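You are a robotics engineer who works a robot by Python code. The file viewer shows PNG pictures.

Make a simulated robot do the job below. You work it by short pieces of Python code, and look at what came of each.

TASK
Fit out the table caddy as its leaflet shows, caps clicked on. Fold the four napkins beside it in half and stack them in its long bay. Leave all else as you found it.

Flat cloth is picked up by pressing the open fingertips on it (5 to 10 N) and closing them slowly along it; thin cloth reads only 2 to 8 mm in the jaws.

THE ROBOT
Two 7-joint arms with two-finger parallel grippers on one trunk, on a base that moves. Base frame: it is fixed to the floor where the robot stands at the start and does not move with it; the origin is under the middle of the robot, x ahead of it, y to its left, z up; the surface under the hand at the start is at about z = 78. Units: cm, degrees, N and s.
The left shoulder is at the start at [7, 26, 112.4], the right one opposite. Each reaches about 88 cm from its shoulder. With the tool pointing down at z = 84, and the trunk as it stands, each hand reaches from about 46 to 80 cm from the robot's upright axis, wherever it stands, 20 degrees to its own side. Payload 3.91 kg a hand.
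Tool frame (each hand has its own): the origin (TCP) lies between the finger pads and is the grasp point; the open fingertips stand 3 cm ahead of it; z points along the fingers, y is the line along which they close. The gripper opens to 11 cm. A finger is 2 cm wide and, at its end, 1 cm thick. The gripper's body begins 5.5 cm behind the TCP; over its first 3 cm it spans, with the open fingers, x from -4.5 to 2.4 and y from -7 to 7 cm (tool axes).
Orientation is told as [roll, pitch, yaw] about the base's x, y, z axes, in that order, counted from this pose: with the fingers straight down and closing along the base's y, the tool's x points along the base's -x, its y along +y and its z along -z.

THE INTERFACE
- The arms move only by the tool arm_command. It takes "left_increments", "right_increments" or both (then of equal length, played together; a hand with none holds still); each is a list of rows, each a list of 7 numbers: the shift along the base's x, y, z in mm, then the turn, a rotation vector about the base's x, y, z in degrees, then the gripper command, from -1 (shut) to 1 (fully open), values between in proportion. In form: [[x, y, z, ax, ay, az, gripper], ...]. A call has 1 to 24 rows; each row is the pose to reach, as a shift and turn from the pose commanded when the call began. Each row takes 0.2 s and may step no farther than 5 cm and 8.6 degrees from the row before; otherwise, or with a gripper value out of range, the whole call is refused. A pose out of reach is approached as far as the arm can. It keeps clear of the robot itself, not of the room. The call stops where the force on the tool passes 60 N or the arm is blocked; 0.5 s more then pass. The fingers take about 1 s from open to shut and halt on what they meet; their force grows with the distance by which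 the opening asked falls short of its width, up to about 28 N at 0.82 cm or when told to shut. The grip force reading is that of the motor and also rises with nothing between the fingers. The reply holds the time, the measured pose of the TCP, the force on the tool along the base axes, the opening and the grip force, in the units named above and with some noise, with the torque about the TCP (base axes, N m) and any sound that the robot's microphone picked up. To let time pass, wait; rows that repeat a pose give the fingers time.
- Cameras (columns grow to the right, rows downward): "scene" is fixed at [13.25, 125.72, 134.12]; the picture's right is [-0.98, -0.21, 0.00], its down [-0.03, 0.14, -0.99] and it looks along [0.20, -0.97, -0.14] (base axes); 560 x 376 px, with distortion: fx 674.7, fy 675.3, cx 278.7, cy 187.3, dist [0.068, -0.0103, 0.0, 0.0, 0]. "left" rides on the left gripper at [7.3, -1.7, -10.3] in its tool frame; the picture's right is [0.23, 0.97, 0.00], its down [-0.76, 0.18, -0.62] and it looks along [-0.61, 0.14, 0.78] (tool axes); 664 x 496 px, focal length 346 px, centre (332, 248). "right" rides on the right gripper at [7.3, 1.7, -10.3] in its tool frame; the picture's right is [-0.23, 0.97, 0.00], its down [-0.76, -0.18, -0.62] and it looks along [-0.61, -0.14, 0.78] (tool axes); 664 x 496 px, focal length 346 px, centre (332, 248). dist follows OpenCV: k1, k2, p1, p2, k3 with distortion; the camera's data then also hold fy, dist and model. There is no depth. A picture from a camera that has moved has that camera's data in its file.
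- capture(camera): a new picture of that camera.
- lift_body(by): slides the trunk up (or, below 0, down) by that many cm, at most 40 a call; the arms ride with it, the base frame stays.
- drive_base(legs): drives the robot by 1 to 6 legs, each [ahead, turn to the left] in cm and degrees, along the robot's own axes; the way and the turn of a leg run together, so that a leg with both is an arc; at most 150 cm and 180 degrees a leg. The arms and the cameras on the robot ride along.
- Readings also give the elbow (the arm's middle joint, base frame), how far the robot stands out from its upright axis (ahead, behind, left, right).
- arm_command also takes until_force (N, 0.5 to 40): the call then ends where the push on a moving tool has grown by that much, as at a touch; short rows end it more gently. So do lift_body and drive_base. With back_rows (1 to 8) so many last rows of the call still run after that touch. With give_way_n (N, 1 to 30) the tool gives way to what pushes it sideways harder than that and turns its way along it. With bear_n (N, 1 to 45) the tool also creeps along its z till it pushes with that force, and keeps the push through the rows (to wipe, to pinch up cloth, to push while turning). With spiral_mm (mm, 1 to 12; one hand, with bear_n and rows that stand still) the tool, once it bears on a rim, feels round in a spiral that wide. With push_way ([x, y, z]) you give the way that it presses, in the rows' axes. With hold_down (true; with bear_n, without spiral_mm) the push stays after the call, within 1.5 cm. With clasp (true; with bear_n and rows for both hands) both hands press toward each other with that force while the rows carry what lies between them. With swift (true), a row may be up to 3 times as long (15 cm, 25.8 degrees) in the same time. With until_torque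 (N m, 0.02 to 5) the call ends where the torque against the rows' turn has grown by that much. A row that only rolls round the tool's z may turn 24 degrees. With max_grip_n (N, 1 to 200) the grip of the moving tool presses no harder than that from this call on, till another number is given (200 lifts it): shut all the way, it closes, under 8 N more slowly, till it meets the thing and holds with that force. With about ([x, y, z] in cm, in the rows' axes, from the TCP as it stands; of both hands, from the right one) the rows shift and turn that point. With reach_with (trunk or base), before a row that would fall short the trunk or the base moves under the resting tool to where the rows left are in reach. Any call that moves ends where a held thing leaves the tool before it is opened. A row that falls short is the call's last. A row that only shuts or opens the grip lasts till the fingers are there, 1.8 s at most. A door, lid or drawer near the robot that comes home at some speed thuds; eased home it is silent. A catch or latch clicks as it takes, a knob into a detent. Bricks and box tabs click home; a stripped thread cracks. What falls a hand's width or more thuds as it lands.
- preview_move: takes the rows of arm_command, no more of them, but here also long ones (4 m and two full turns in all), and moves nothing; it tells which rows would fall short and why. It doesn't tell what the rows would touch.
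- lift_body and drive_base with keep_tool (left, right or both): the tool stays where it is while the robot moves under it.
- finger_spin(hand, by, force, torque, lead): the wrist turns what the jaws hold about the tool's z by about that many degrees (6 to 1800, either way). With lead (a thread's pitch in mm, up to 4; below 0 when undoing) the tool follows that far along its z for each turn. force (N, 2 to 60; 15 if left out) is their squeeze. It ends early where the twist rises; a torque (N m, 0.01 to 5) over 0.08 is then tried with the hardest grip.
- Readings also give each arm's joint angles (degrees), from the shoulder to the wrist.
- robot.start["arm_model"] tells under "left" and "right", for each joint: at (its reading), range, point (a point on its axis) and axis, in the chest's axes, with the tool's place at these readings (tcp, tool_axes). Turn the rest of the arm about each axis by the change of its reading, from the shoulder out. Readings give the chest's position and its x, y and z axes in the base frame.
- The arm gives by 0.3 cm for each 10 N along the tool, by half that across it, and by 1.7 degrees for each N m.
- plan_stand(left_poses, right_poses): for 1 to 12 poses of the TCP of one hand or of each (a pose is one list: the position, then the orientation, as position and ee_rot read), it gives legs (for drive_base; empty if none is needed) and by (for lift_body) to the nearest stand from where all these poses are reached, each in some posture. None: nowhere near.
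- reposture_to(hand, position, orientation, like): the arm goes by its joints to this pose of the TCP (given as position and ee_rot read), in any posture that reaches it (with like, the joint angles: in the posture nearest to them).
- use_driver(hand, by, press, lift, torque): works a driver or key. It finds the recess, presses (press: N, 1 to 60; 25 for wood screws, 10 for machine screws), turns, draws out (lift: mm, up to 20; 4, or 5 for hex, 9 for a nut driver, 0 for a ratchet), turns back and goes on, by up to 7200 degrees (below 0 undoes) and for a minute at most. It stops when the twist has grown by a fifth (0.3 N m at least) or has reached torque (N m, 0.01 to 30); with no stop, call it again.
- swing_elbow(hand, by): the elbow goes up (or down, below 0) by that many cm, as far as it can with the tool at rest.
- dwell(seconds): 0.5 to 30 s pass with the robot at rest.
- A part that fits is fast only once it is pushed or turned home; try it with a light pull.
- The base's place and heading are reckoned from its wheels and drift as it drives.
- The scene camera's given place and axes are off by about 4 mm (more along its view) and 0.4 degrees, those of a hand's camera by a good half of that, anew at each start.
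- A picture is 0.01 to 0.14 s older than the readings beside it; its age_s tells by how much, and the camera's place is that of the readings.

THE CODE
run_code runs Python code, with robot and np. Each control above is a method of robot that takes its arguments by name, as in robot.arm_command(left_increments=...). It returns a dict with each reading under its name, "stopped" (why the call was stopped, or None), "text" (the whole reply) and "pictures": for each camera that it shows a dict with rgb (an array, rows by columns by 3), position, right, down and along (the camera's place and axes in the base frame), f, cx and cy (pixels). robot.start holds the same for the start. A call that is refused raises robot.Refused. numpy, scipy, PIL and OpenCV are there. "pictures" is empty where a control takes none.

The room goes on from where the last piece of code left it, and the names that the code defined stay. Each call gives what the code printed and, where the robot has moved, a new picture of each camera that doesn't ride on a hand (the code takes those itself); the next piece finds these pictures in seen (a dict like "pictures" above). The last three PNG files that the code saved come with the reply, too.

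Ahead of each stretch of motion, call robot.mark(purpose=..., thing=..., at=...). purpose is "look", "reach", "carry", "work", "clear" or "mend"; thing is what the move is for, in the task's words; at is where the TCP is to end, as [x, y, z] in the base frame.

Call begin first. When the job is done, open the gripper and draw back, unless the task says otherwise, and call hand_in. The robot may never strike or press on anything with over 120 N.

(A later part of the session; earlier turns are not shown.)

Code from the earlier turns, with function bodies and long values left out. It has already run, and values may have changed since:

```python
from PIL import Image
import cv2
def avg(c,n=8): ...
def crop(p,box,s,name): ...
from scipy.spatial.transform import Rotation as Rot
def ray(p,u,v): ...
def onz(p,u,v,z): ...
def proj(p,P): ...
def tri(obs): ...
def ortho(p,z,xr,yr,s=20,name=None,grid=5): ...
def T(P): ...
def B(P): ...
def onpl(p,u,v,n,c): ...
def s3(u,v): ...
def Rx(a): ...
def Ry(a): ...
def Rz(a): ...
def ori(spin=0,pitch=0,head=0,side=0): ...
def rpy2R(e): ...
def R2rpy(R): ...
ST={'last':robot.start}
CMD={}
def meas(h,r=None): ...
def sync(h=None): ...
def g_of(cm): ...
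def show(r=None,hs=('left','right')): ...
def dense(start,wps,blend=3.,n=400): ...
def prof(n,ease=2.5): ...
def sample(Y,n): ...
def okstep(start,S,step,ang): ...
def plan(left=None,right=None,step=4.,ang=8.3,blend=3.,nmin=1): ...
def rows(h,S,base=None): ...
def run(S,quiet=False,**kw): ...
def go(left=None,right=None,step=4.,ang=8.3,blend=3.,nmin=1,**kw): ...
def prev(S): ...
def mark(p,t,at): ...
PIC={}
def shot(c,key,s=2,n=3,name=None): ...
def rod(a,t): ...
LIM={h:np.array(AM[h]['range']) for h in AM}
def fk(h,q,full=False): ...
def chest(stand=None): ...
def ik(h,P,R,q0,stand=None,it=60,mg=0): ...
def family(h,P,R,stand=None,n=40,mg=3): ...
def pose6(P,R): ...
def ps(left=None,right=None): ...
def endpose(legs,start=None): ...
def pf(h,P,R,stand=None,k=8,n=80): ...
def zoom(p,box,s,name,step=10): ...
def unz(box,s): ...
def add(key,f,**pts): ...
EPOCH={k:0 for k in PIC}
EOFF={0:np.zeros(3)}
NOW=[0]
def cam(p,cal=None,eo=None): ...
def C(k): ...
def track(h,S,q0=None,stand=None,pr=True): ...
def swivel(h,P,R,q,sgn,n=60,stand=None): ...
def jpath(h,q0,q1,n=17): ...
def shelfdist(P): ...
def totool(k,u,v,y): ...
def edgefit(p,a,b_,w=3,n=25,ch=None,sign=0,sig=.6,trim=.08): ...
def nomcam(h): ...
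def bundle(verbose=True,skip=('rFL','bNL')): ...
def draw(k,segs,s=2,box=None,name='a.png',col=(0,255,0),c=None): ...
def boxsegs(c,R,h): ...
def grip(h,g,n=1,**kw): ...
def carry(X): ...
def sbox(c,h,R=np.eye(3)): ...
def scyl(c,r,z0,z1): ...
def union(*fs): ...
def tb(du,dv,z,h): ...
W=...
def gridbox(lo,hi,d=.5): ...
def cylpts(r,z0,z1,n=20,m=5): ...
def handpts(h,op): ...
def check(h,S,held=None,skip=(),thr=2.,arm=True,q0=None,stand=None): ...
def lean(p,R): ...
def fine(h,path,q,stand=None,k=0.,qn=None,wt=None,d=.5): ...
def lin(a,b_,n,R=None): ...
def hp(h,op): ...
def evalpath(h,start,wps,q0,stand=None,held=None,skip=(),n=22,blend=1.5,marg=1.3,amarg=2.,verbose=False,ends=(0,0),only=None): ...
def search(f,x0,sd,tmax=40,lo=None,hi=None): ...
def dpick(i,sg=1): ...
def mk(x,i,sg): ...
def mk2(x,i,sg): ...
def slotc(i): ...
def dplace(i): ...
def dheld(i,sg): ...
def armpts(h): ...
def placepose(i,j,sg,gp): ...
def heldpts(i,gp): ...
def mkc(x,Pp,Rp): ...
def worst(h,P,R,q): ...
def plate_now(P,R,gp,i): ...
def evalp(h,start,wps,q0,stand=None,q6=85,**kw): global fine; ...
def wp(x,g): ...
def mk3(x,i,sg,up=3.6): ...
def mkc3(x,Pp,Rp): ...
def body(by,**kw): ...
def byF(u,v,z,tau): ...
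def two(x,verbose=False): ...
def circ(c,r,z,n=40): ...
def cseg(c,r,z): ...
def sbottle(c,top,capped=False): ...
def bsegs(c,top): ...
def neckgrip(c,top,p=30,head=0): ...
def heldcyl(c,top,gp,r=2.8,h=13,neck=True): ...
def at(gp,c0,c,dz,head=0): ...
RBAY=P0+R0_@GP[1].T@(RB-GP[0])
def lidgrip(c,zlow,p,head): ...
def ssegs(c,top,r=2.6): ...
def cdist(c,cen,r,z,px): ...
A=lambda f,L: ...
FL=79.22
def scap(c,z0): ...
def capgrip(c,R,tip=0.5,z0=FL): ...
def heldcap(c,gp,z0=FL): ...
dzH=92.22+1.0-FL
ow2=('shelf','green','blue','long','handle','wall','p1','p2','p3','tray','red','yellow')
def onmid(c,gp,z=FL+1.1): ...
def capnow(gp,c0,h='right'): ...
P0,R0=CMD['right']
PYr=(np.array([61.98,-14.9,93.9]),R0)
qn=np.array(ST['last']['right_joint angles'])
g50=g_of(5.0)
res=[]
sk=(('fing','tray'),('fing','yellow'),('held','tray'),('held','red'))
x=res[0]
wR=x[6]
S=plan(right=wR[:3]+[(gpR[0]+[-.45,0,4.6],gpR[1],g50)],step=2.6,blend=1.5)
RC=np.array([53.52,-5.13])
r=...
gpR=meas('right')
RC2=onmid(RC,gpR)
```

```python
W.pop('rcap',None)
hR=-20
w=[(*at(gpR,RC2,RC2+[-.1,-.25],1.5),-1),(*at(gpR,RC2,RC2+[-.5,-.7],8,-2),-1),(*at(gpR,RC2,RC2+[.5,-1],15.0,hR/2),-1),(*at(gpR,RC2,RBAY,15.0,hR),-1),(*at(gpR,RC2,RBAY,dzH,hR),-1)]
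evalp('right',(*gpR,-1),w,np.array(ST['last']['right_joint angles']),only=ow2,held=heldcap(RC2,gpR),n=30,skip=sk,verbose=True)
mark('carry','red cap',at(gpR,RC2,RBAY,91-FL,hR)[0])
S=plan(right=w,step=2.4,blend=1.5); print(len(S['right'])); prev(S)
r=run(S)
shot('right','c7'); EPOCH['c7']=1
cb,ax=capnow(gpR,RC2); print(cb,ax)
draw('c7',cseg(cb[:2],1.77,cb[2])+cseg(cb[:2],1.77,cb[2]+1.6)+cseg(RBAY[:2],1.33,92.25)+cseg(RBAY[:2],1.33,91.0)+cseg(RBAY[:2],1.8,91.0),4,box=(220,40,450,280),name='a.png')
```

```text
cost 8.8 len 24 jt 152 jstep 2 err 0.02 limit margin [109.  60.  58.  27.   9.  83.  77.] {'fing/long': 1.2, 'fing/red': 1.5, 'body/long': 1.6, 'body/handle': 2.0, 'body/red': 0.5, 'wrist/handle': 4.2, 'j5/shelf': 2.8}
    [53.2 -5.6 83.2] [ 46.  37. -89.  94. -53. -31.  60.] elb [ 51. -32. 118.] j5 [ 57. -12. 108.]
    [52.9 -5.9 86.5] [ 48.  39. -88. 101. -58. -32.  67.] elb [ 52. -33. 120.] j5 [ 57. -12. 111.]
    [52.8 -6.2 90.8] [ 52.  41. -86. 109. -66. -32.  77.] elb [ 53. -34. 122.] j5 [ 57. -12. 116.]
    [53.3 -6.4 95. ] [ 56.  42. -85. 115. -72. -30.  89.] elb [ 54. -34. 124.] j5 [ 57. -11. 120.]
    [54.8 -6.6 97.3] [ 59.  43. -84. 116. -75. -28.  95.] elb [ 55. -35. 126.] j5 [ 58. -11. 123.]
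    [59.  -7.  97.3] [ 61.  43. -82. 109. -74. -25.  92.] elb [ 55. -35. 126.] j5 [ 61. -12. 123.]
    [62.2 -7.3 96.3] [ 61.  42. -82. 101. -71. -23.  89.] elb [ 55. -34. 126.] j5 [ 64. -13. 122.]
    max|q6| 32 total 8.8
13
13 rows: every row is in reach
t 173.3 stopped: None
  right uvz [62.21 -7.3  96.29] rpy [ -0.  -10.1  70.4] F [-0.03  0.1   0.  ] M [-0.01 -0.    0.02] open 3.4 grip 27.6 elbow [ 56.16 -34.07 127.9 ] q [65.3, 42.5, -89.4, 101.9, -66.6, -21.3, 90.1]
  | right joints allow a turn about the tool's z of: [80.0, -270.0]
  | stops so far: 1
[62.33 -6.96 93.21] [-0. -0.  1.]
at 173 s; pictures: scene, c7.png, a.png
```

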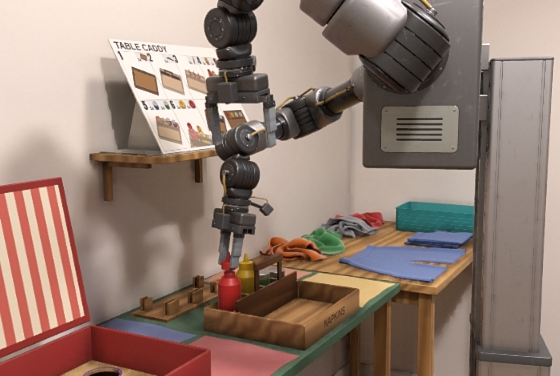

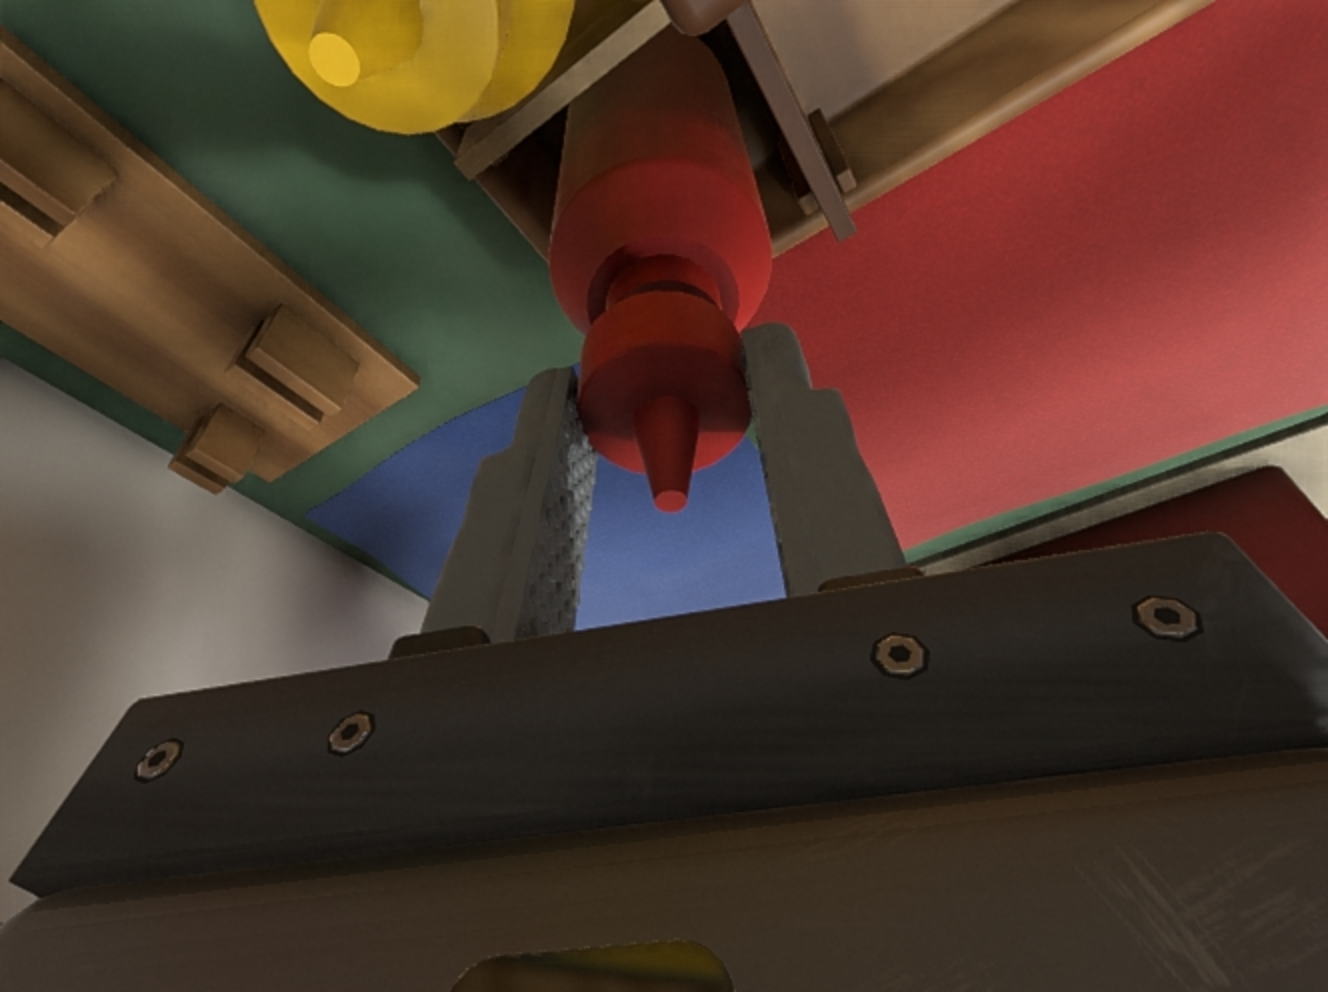

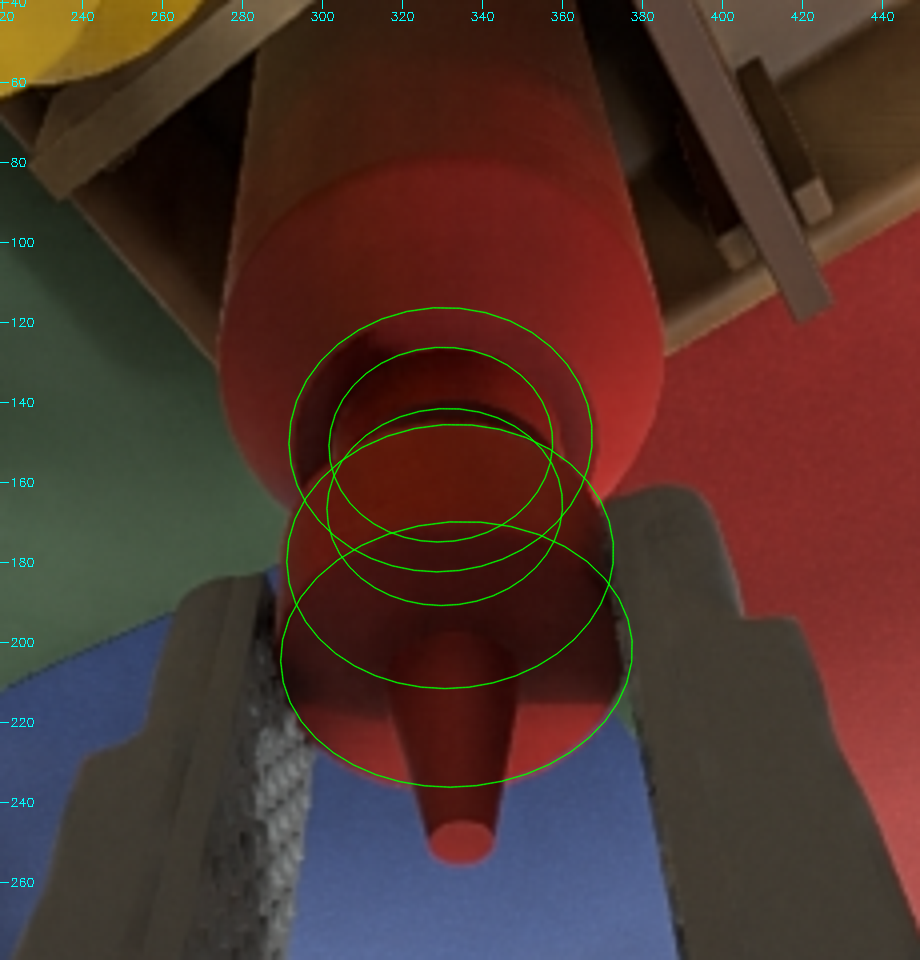

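```python
P0,R0=CMD['right']; Pm,Rm=meas('right'); print(P0,Pm)
Pq=P0+[-.11,0,0]
mark('work','red cap',[Pq[0],Pq[1],94.0])
S={'right':[(np.array([Pq[0],Pq[1],z]),R0,-1) for z in (95.8,95.4,95.05,94.75,94.45,94.2,93.95,93.7,93.45,93.2,93.0,92.8)]}
r=run(S,until_force=30)
shot('right','c8'); EPOCH['c8']=1
cb,ax=capnow(gpR,RC2); print(cb,ax)
```

```text
[62.22 -7.33 96.3 ] [62.21 -7.3  96.29]
t 175.9 stopped: None
  right uvz [62.08 -7.27 93.91] rpy [ -0.3 -10.6  70.4] F [ 0.31 -2.   22.1 ] M [-0.1  -0.02  0.02] open 3.48 grip 27.6 elbow [ 55.59 -33.93 126.4 ] q [62.4, 41.9, -89.6, 98.7, -63.0, -22.6, 86.2]
  | right joints allow a turn about the tool's z of: [90.0, -270.0]
  | stops so far: 1
[62.23 -6.91 90.83] [-0.01 -0.01  1.  ]
at 176 s; pictures: scene, c8.png
```

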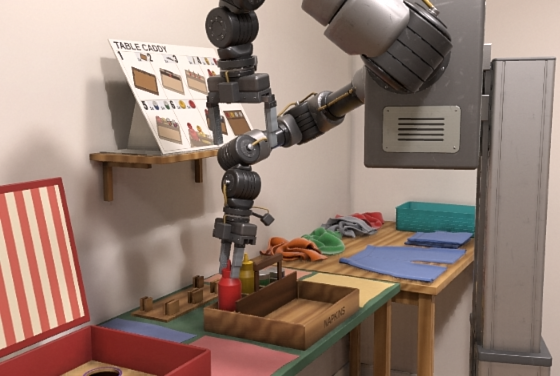

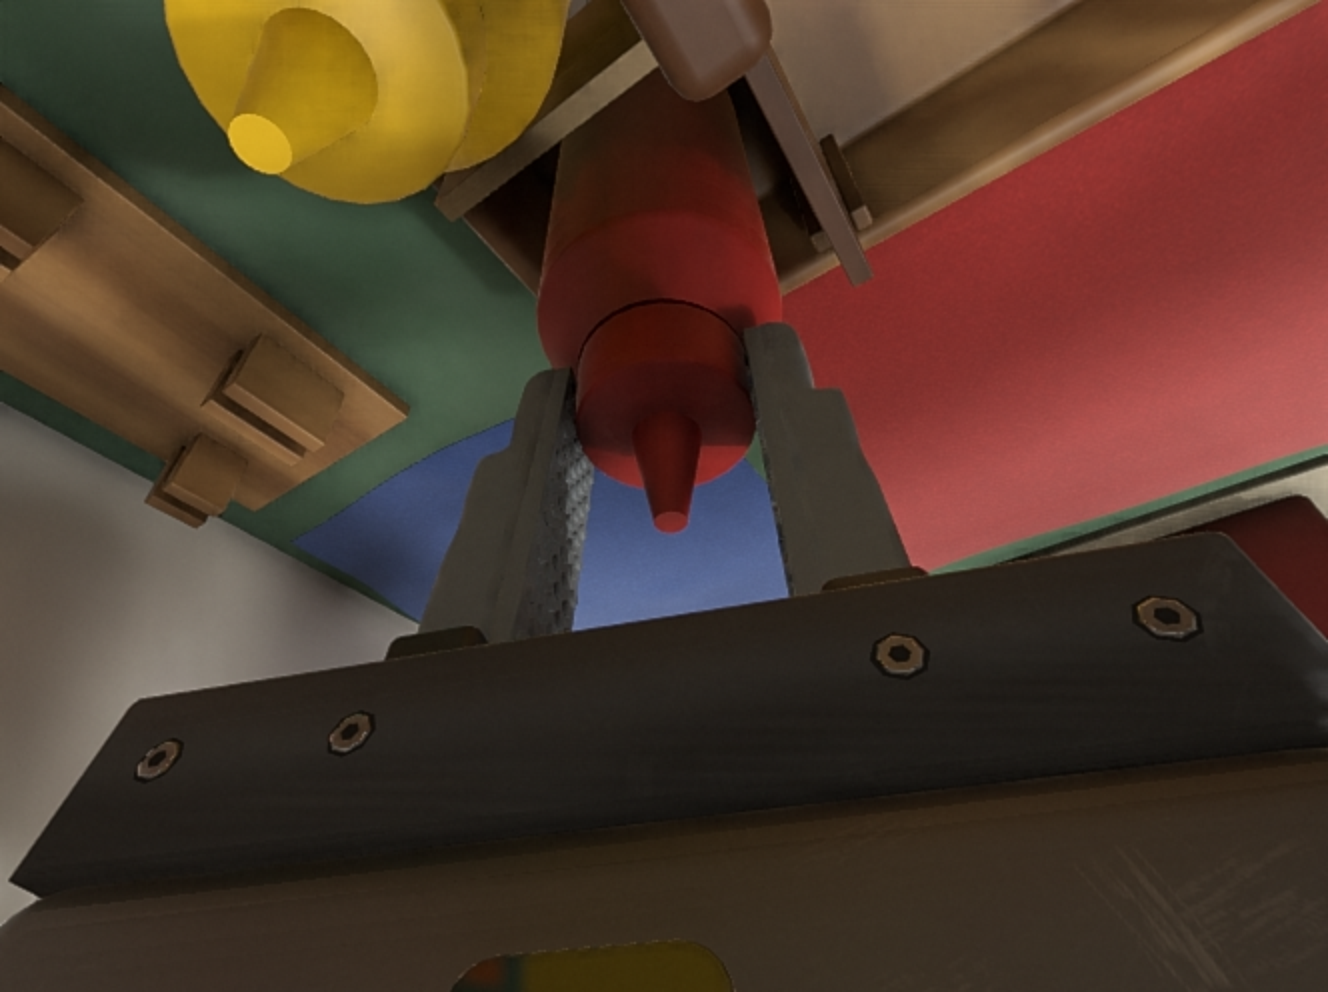

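```python
S={'right':[(np.array([Pq[0],Pq[1],z]),R0,-1) for z in (92.6,92.4,92.2)]}
r=run(S,until_force=16)
shot('right','c9'); EPOCH['c9']=1
cb,ax=capnow(gpR,RC2); print(cb,ax)
```

```text
t 177.0 stopped: stopped in row 3 (right hand): the force on the tool changed by as much as was asked; the commanded pose now lies on the row's line, as far along as the tool got
  right uvz [62.12 -7.3  93.92] rpy [ -0.2 -10.5  70.4] F [ 0.34 -0.42  3.8 ] M [-0.01  0.03  0.02] open 3.44 grip 28.3 elbow [ 55.59 -33.93 126.4 ] q [62.3, 42.0, -89.4, 99.1, -63.3, -22.7, 86.5]
  | right joints allow a turn about the tool's z of: [90.0, -270.0]
  | stops so far: 1
  | stopped in row 3 (right hand): the force on the tool changed by as much as was asked; the commanded pose now lies on the row's line, as far along as the tool got
[62.26 -6.94 90.84] [-0.01 -0.01  1.  ]
at 177 s; pictures: scene, c9.png
```

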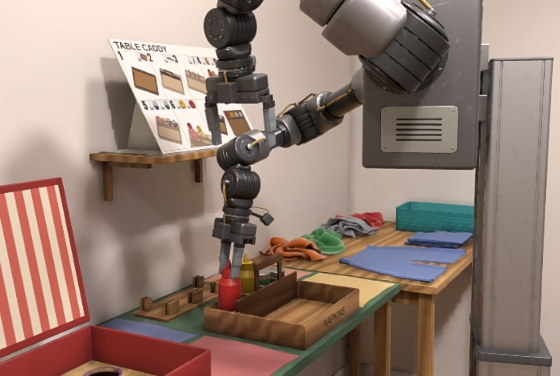

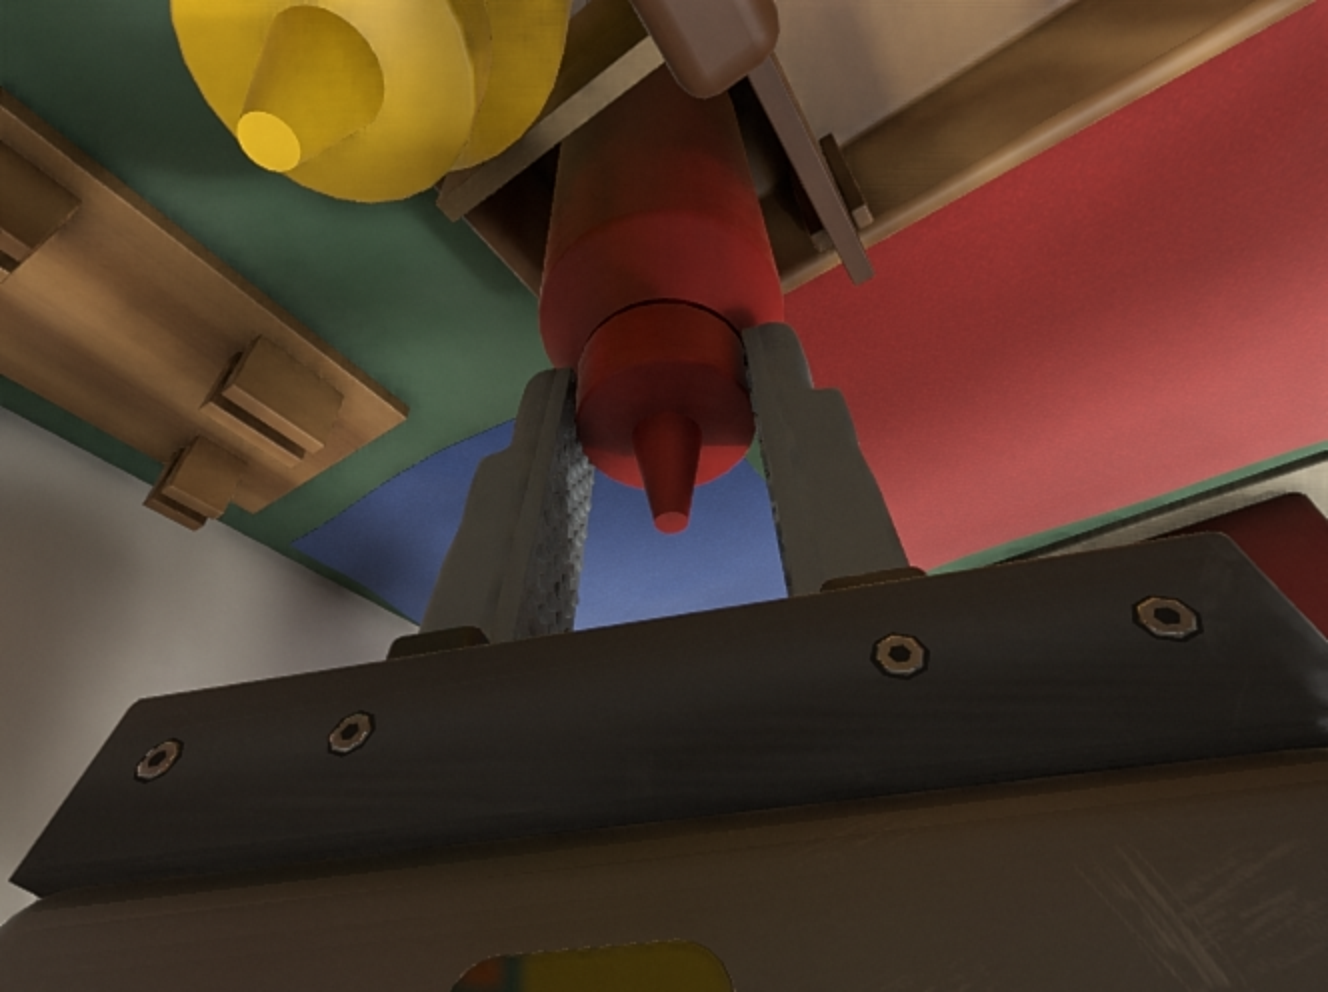

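```python
Pm,Rm=meas('right'); Rp=R0
Cc=np.array([62.26,-6.96,92.85])
Pt=Cc-Rp@np.array([.65,0,2.65]); print(Pt)
mark('work','red cap',Pt)
g43=g_of(4.3); g17=g_of(1.75)
r=run({'right':[(Pm+[0,0,.1],Rp,g43)]},quiet=True); print(r['right_opening'])
Pu=Pt+[0,0,.7]
r=run({'right':[(Pm+[0,0,1.2],Rp,g43),((Pm+Pu)/2*[1,1,0]+[0,0,Pu[2]],Rp,g43),(Pu,Rp,g43),(Pu,Rp,g17)]})
shot('right','c10'); EPOCH['c10']=1
```

```text
[62.32 -6.79 95.57]
4.37
t 179.6 stopped: None
  right uvz [62.26 -6.78 96.09] rpy [-0.1 -9.5 69.8] F [-0.32  0.01  0.  ] M [-0.02 -0.05  0.01] open 1.74 grip 0.0 elbow [ 56.26 -33.4  127.5 ] q [64.8, 41.3, -88.5, 101.0, -67.9, -21.9, 91.1]
  | right joints allow a turn about the tool's z of: [80.0, -280.0]
  | stops so far: 1
at 180 s; pictures: scene, c10.png
```

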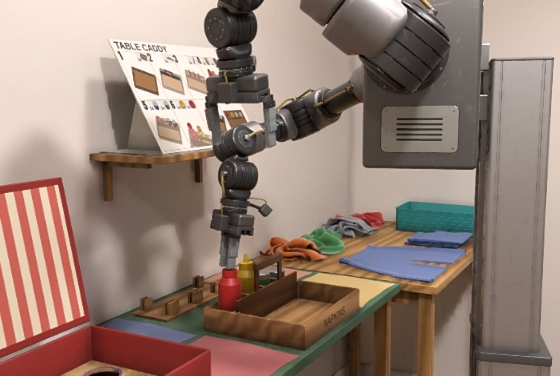

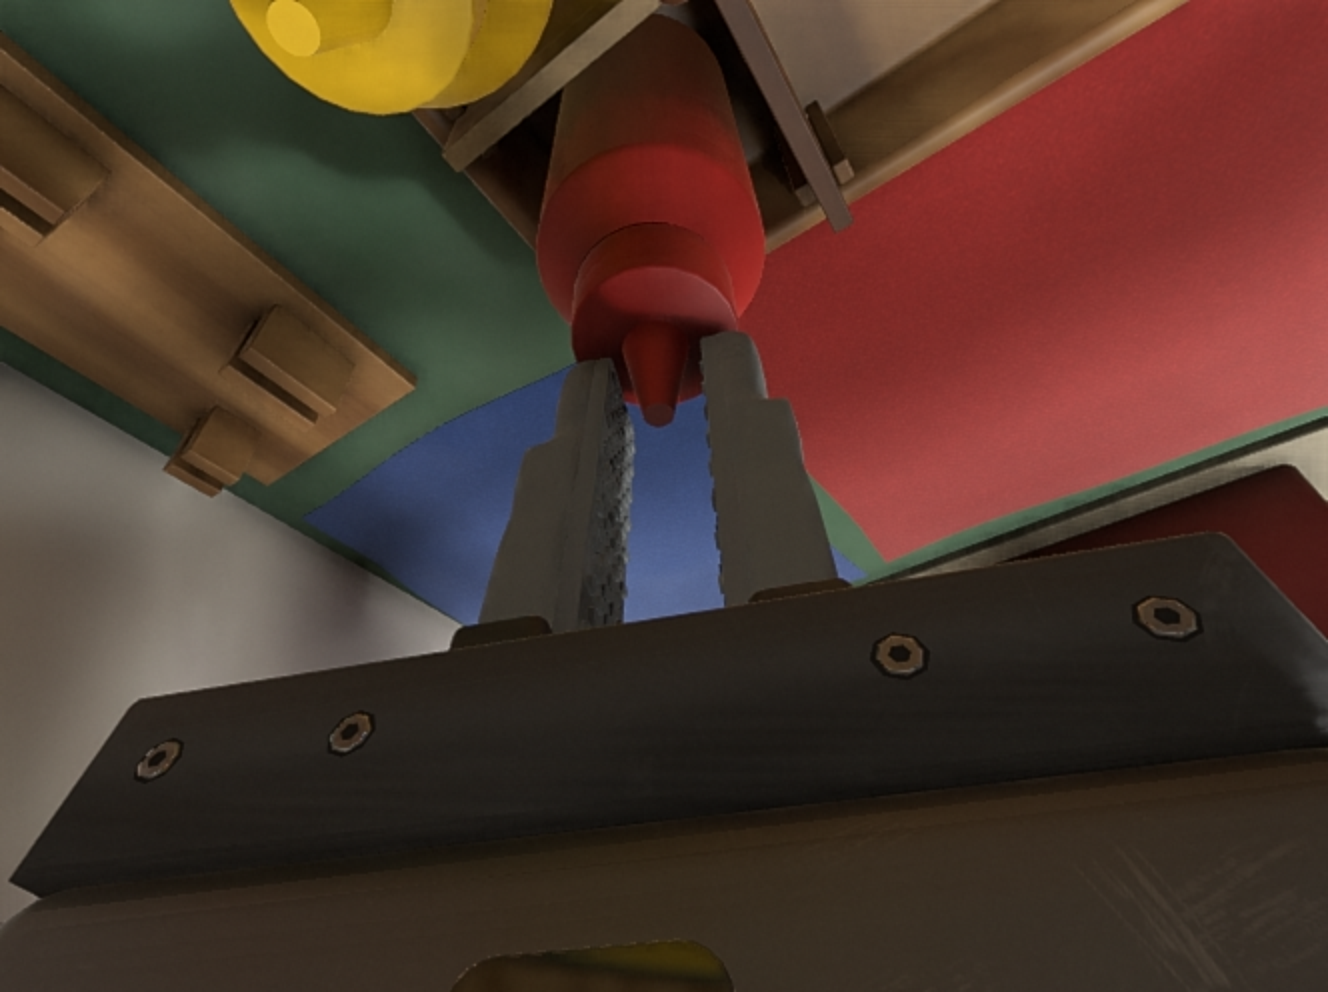

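```python
Pz=Pt+[.04,-.03,0]
S={'right':[(np.array([Pz[0],Pz[1],z]),Rp,g17) for z in (95.8,95.5,95.2,94.9,94.6,94.3,94.05,93.8,93.6)]}
r=run(S,until_force=38)
shot('right','c11'); EPOCH['c11']=1
```

```text
t 181.7 stopped: stopped in row 8 (right hand): the force on the tool changed by as much as was asked; the commanded pose now lies on the row's line, as far along as the tool got
  right uvz [62.57 -6.78 95.8 ] rpy [ 0.2 -9.4 69.8] F [-1.9  -0.28  6.6 ] M [-0.06  0.11  0.01] open 1.78 grip 0.5 elbow [ 56.3  -33.18 127.3 ] q [64.4, 41.1, -88.0, 99.7, -67.9, -21.4, 89.9]
  | right joints allow a turn about the tool's z of: [80.0, -280.0]
  | heard: snap
  | stops so far: 1
  | stopped in row 8 (right hand): the force on the tool changed by as much as was asked; the commanded pose now lies on the row's line, as far along as the tool got
at 182 s; pictures: scene, c11.png
```

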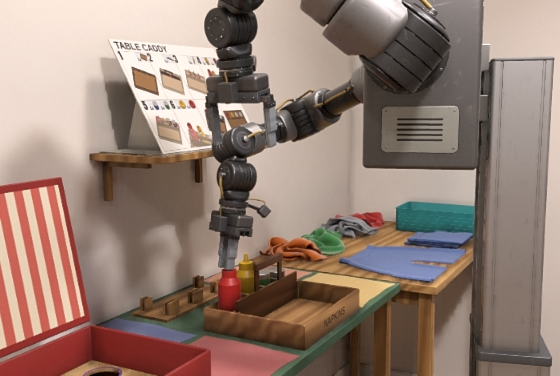

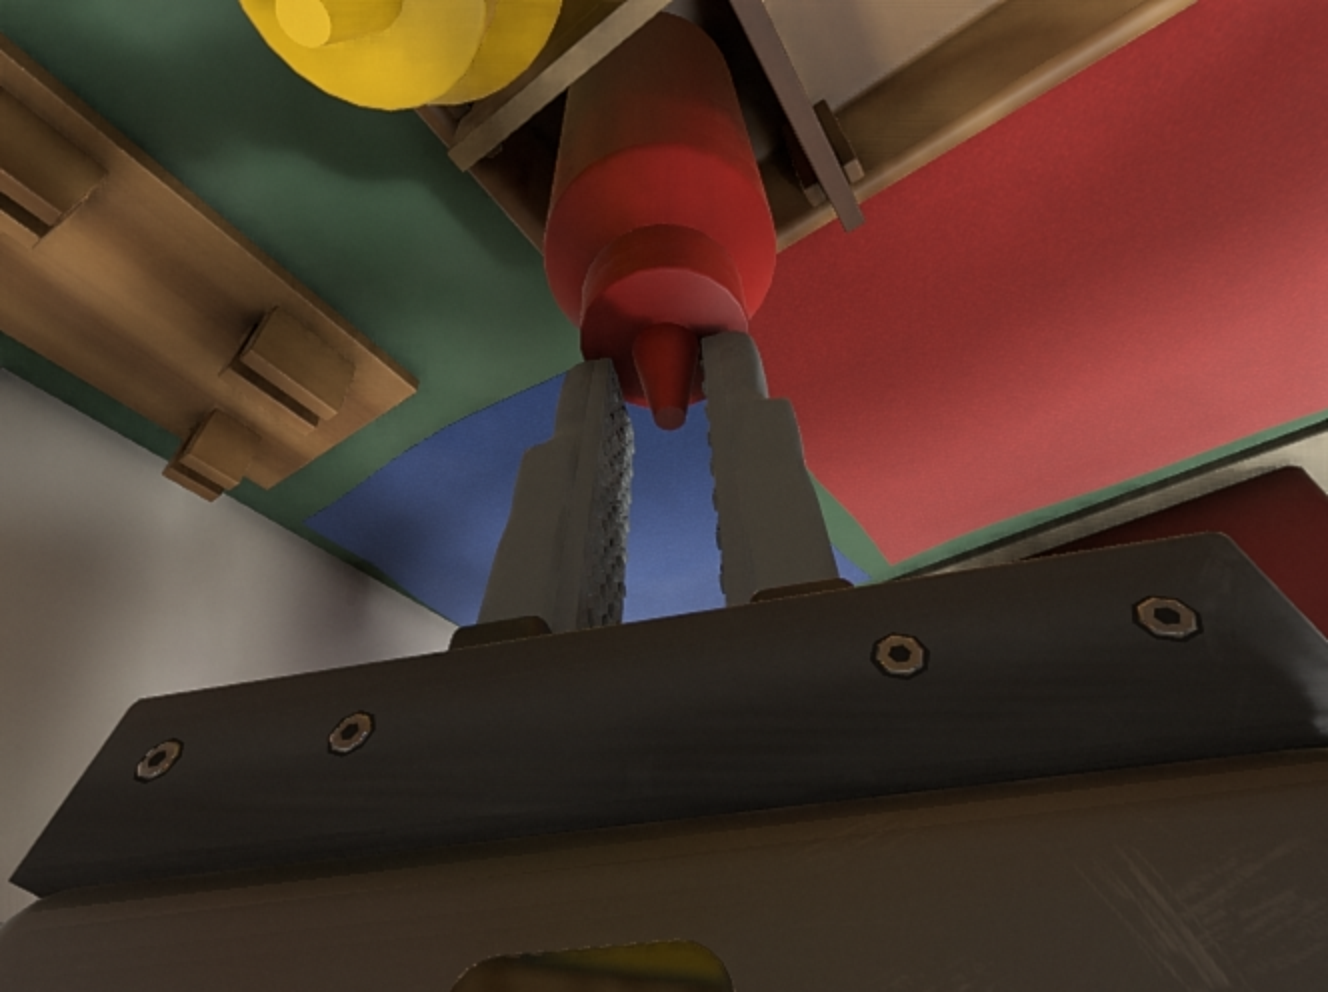

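```python
Pk=np.array([62.32,-6.85,96.05])
r=run({'right':[(Pk,Rp,g17),(Pk,Rp,-1)]},max_grip_n=14)
shot('right','c12'); EPOCH['c12']=1
r=run({'right':[(Pk+[0,0,.3],Rp,-1),(Pk+[0,0,.6],Rp,-1)]})
shot('right','c13'); EPOCH['c13']=1
```

```text
t 182.8 stopped: None
  right uvz [62.29 -6.82 95.85] rpy [ -0.4 -10.3  69.9] F [-0.77  1.12  3.8 ] M [ 0.05 -0.06  0.02] open 1.26 grip 12.8 elbow [ 56.04 -33.68 127.2 ] q [63.9, 41.8, -87.9, 101.1, -67.0, -22.6, 89.9]
  | right joints allow a turn about the tool's z of: [80.0, -280.0]
  | stops so far: 1
t 183.7 stopped: None
  right uvz [62.33 -6.82 96.27] rpy [ -0.4 -10.2  69.9] F [-0.54  0.04 -3.  ] M [ 0.   -0.07  0.  ] open 1.26 grip 12.9 elbow [ 56.16 -33.75 127.4 ] q [64.3, 41.8, -87.7, 101.6, -67.7, -22.4, 90.6]
  | right joints allow a turn about the tool's z of: [80.0, -270.0]
  | stops so far: 1
at 184 s; pictures: scene, c12.png, c13.png
```

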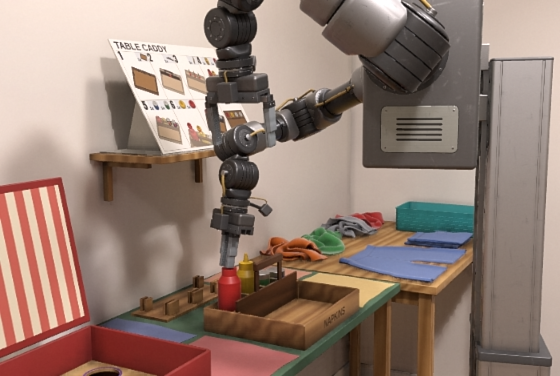

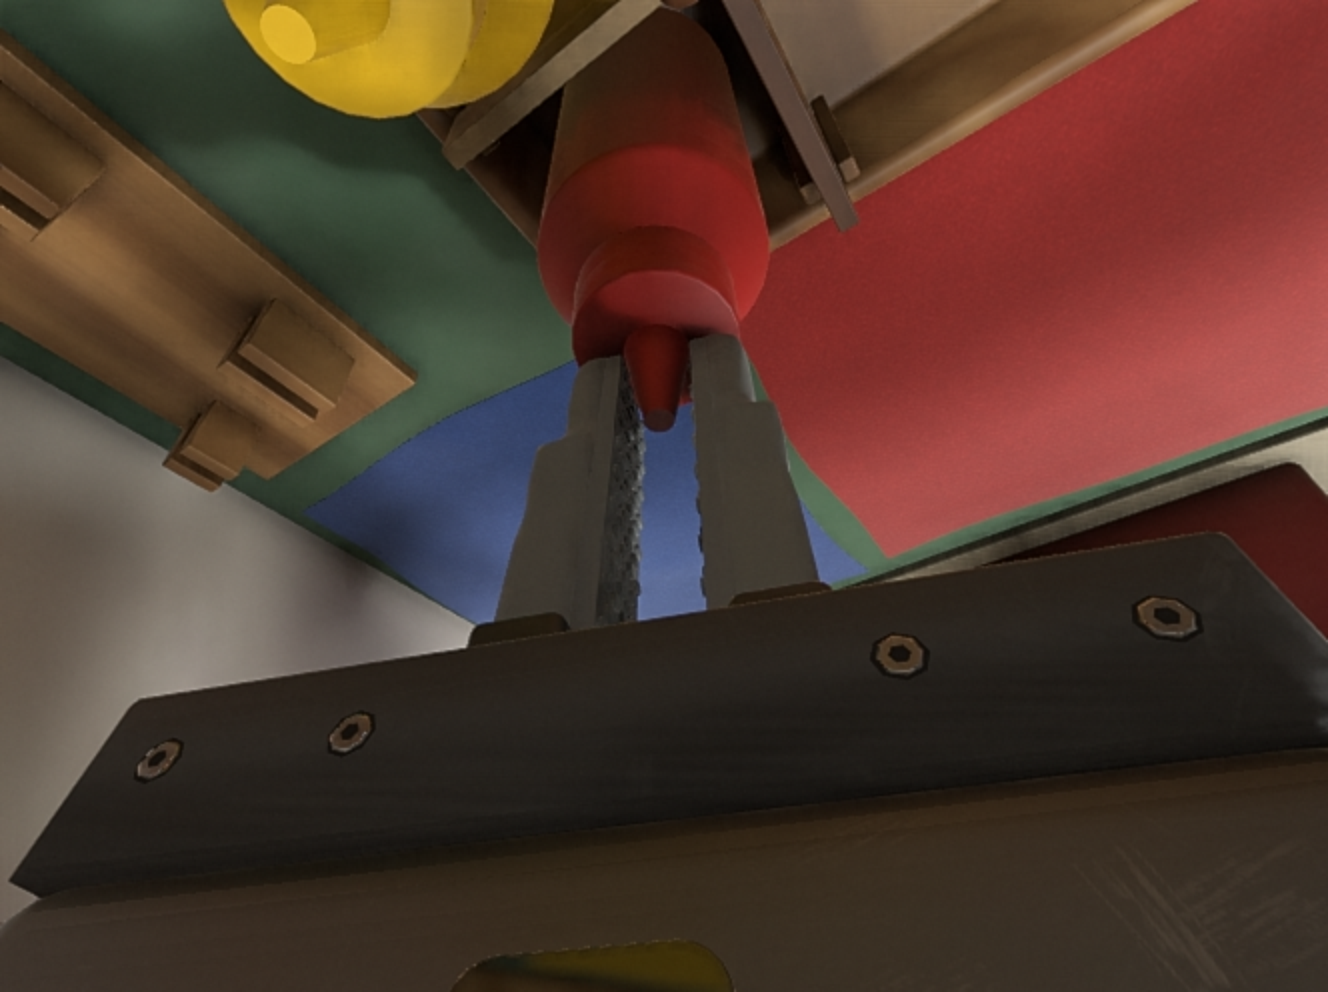

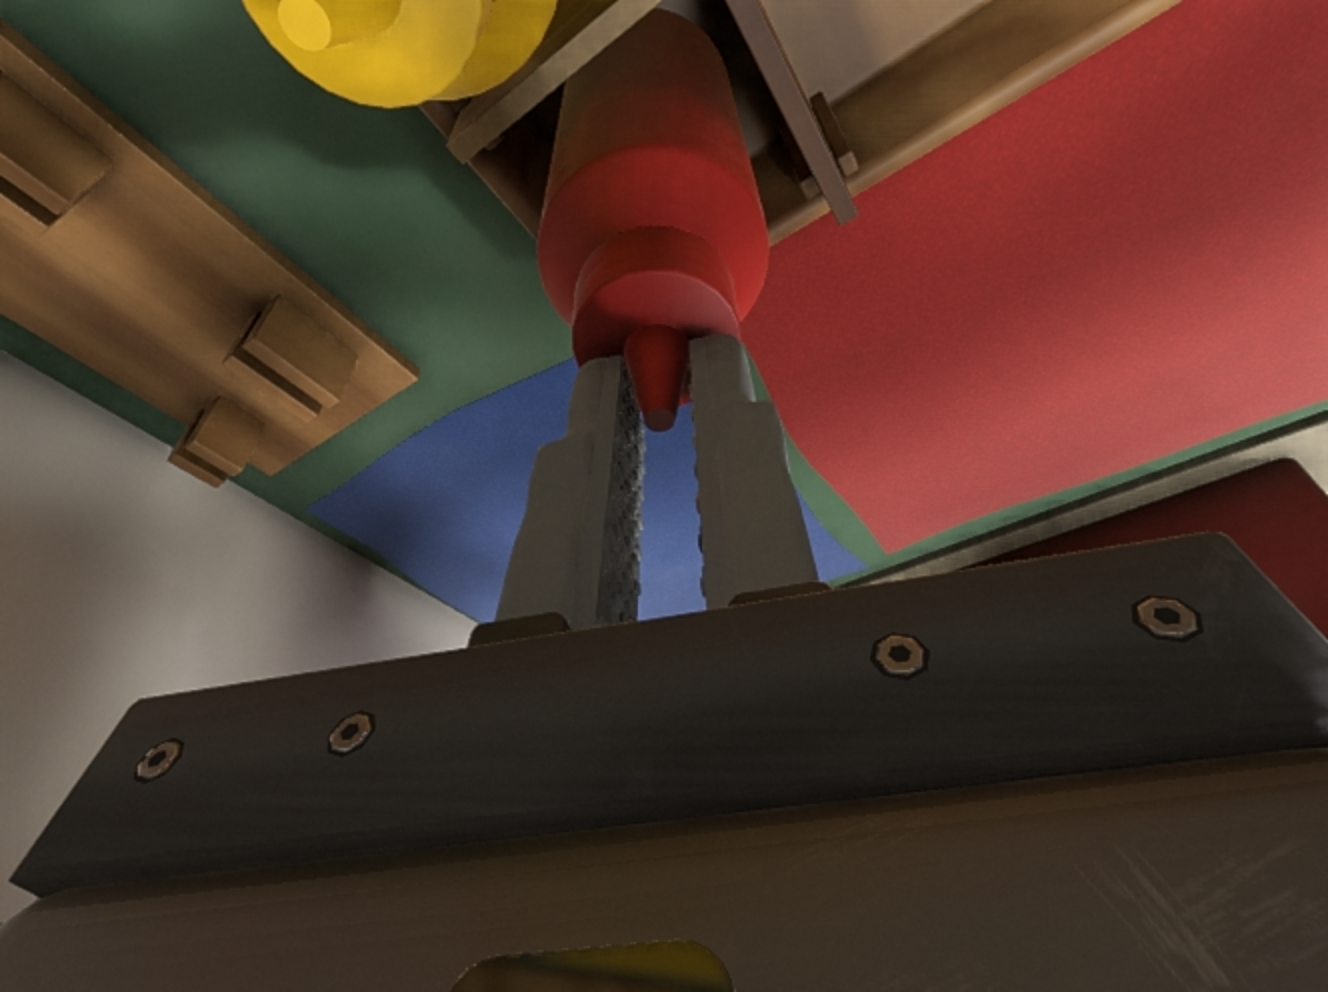

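```python
print(LIM); print(chest()); print(EOFF, NOW)
print({k:np.round(v,2) for k,v in XP.items()} if 'XP' in globals() else '')
print(robot.start['text'][:1500])
```

```text
{'left': array([[ -66.,  170.],
       [ -23.,  147.],
       [-147.,  147.],
       [   2.,  144.],
       [ -84.,   84.],
       [-115.,  115.],
       [-172.,  172.]]), 'right': array([[ -66.,  170.],
       [ -23.,  147.],
       [-147.,  147.],
       [   2.,  144.],
       [ -84.,   84.],
       [-115.,  115.],
       [-172.,  172.]])}
(array([  8.74,   2.72, 140.41]), array([[ 0.95, -0.3 ,  0.  ],
       [ 0.3 ,  0.95, -0.  ],
       [-0.  ,  0.  ,  1.  ]]))
{0: array([-0.17, -0.  ,  0.07]), 1: array([0., 0., 0.])} [1]

time: 0.0
left_position: [38.25, -5.92, 100.3]
left_ee_rot: [0.1, -0.1, 0.0]
left_wrist_force: [0.0, 0.0, 0.0]
left_wrist_torque: [0.0, 0.0, 0.0]
left_opening: 10.99
left_finger_force: 0.0
left_joint angles: [136.9, -10.8, -114.8, 107.9, -42.8, 33.8, -147.2]
left_elbow: [33.0, 16.2, 138.2]
right_position: [36.48, -51.66, 94.44]
right_ee_rot: [0.1, 0.2, 0.0]
right_wrist_force: [0.0, 0.0, 0.0]
right_wrist_torque: [0.0, 0.0, 0.0]
right_opening: 10.99
right_finger_force: 0.1
right_joint angles: [-17.6, 115.3, 11.4, 120.4, -70.8, 16.8, 129.7]
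right_elbow: [15.0, -60.0, 127.3]
trunk travel left (down, up): [-63.4, 30.6]
robot x, y, heading: [0.34, 0.13, -0.1]
stands out: [44.0, 28.0, 33.0, 68.0]
chest position: [0.01, -0.03, 112.34]
chest axes: [[1.0, 0.0, -0.0001], [0.0, 1.0, 0.0003], [0.0001, -0.0003, 1.0]]
at 184 s; pictures: none, as the robot has not moved
```

```python
ks=[k for k in PIC if k[0] in 'LR']
th=[]
for k in ks:
    im=np.array(Image.fromarray(PIC[k]['rgb']).resize((221,165))); cv2.putText(im,k,(4,16),0,.6,(0,255,255),2); th.append(im)
while len(th)%6: th.append(np.zeros_like(th[0]))
Image.fromarray(np.vstack([np.hstack(th[i:i+6]) for i in range(0,len(th),6)])).save('a.png')
```

```text
at 184 s; pictures: a.png
```

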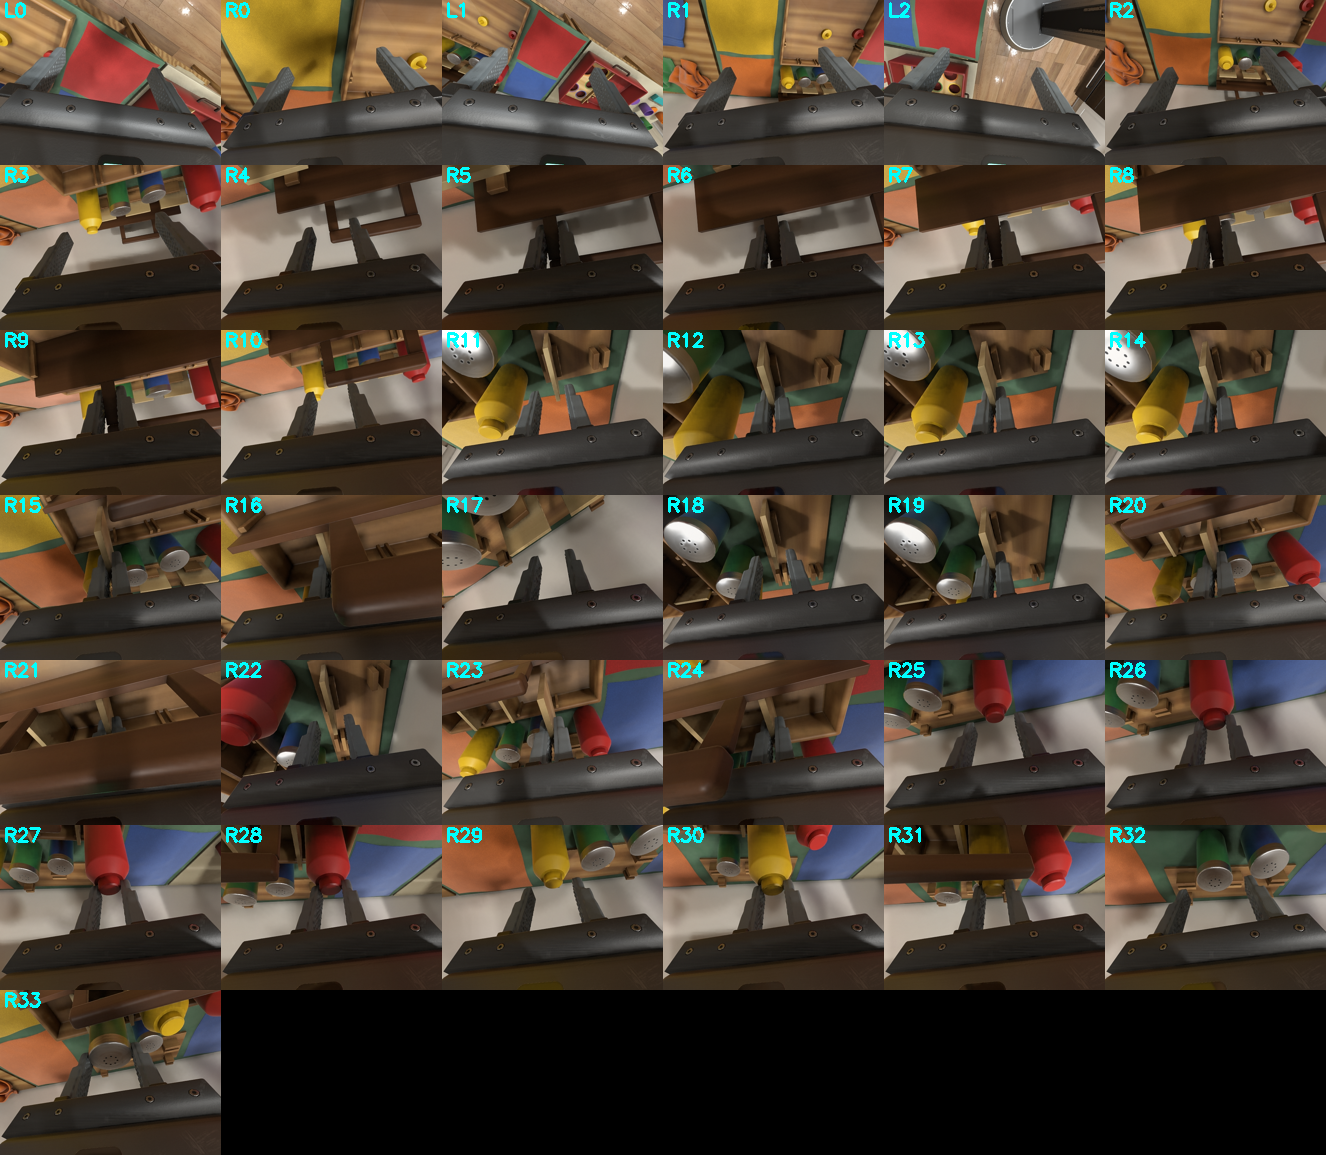

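```python
shot('left','n0',s=0); EPOCH['n0']=1
a=ortho(C('L1'),78.5,(35,95),(-3,30),s=14); b=ortho(C('R1'),78.5,(35,95),(-66,-33),s=14)
a0=ortho(C('L0'),78.5,(35,95),(-3,30),s=14)
Image.fromarray(np.hstack([a0,a,b])).save('a.png')
im=ortho(C('R0'),78.5,(37,68),(-65,-34),s=30,grid=0).astype(float).sum(2)
from scipy.ndimage import gaussian_filter as gf
hp_=gf(im,4)-gf(im,40); Image.fromarray(np.clip(128+hp_*10,0,255).astype(np.uint8)).save('b.png')
crop(PIC['n0'],(0,0,664,496),2,'c.png')
```

```text
at 184 s; pictures: a.png, b.png, c.png
```

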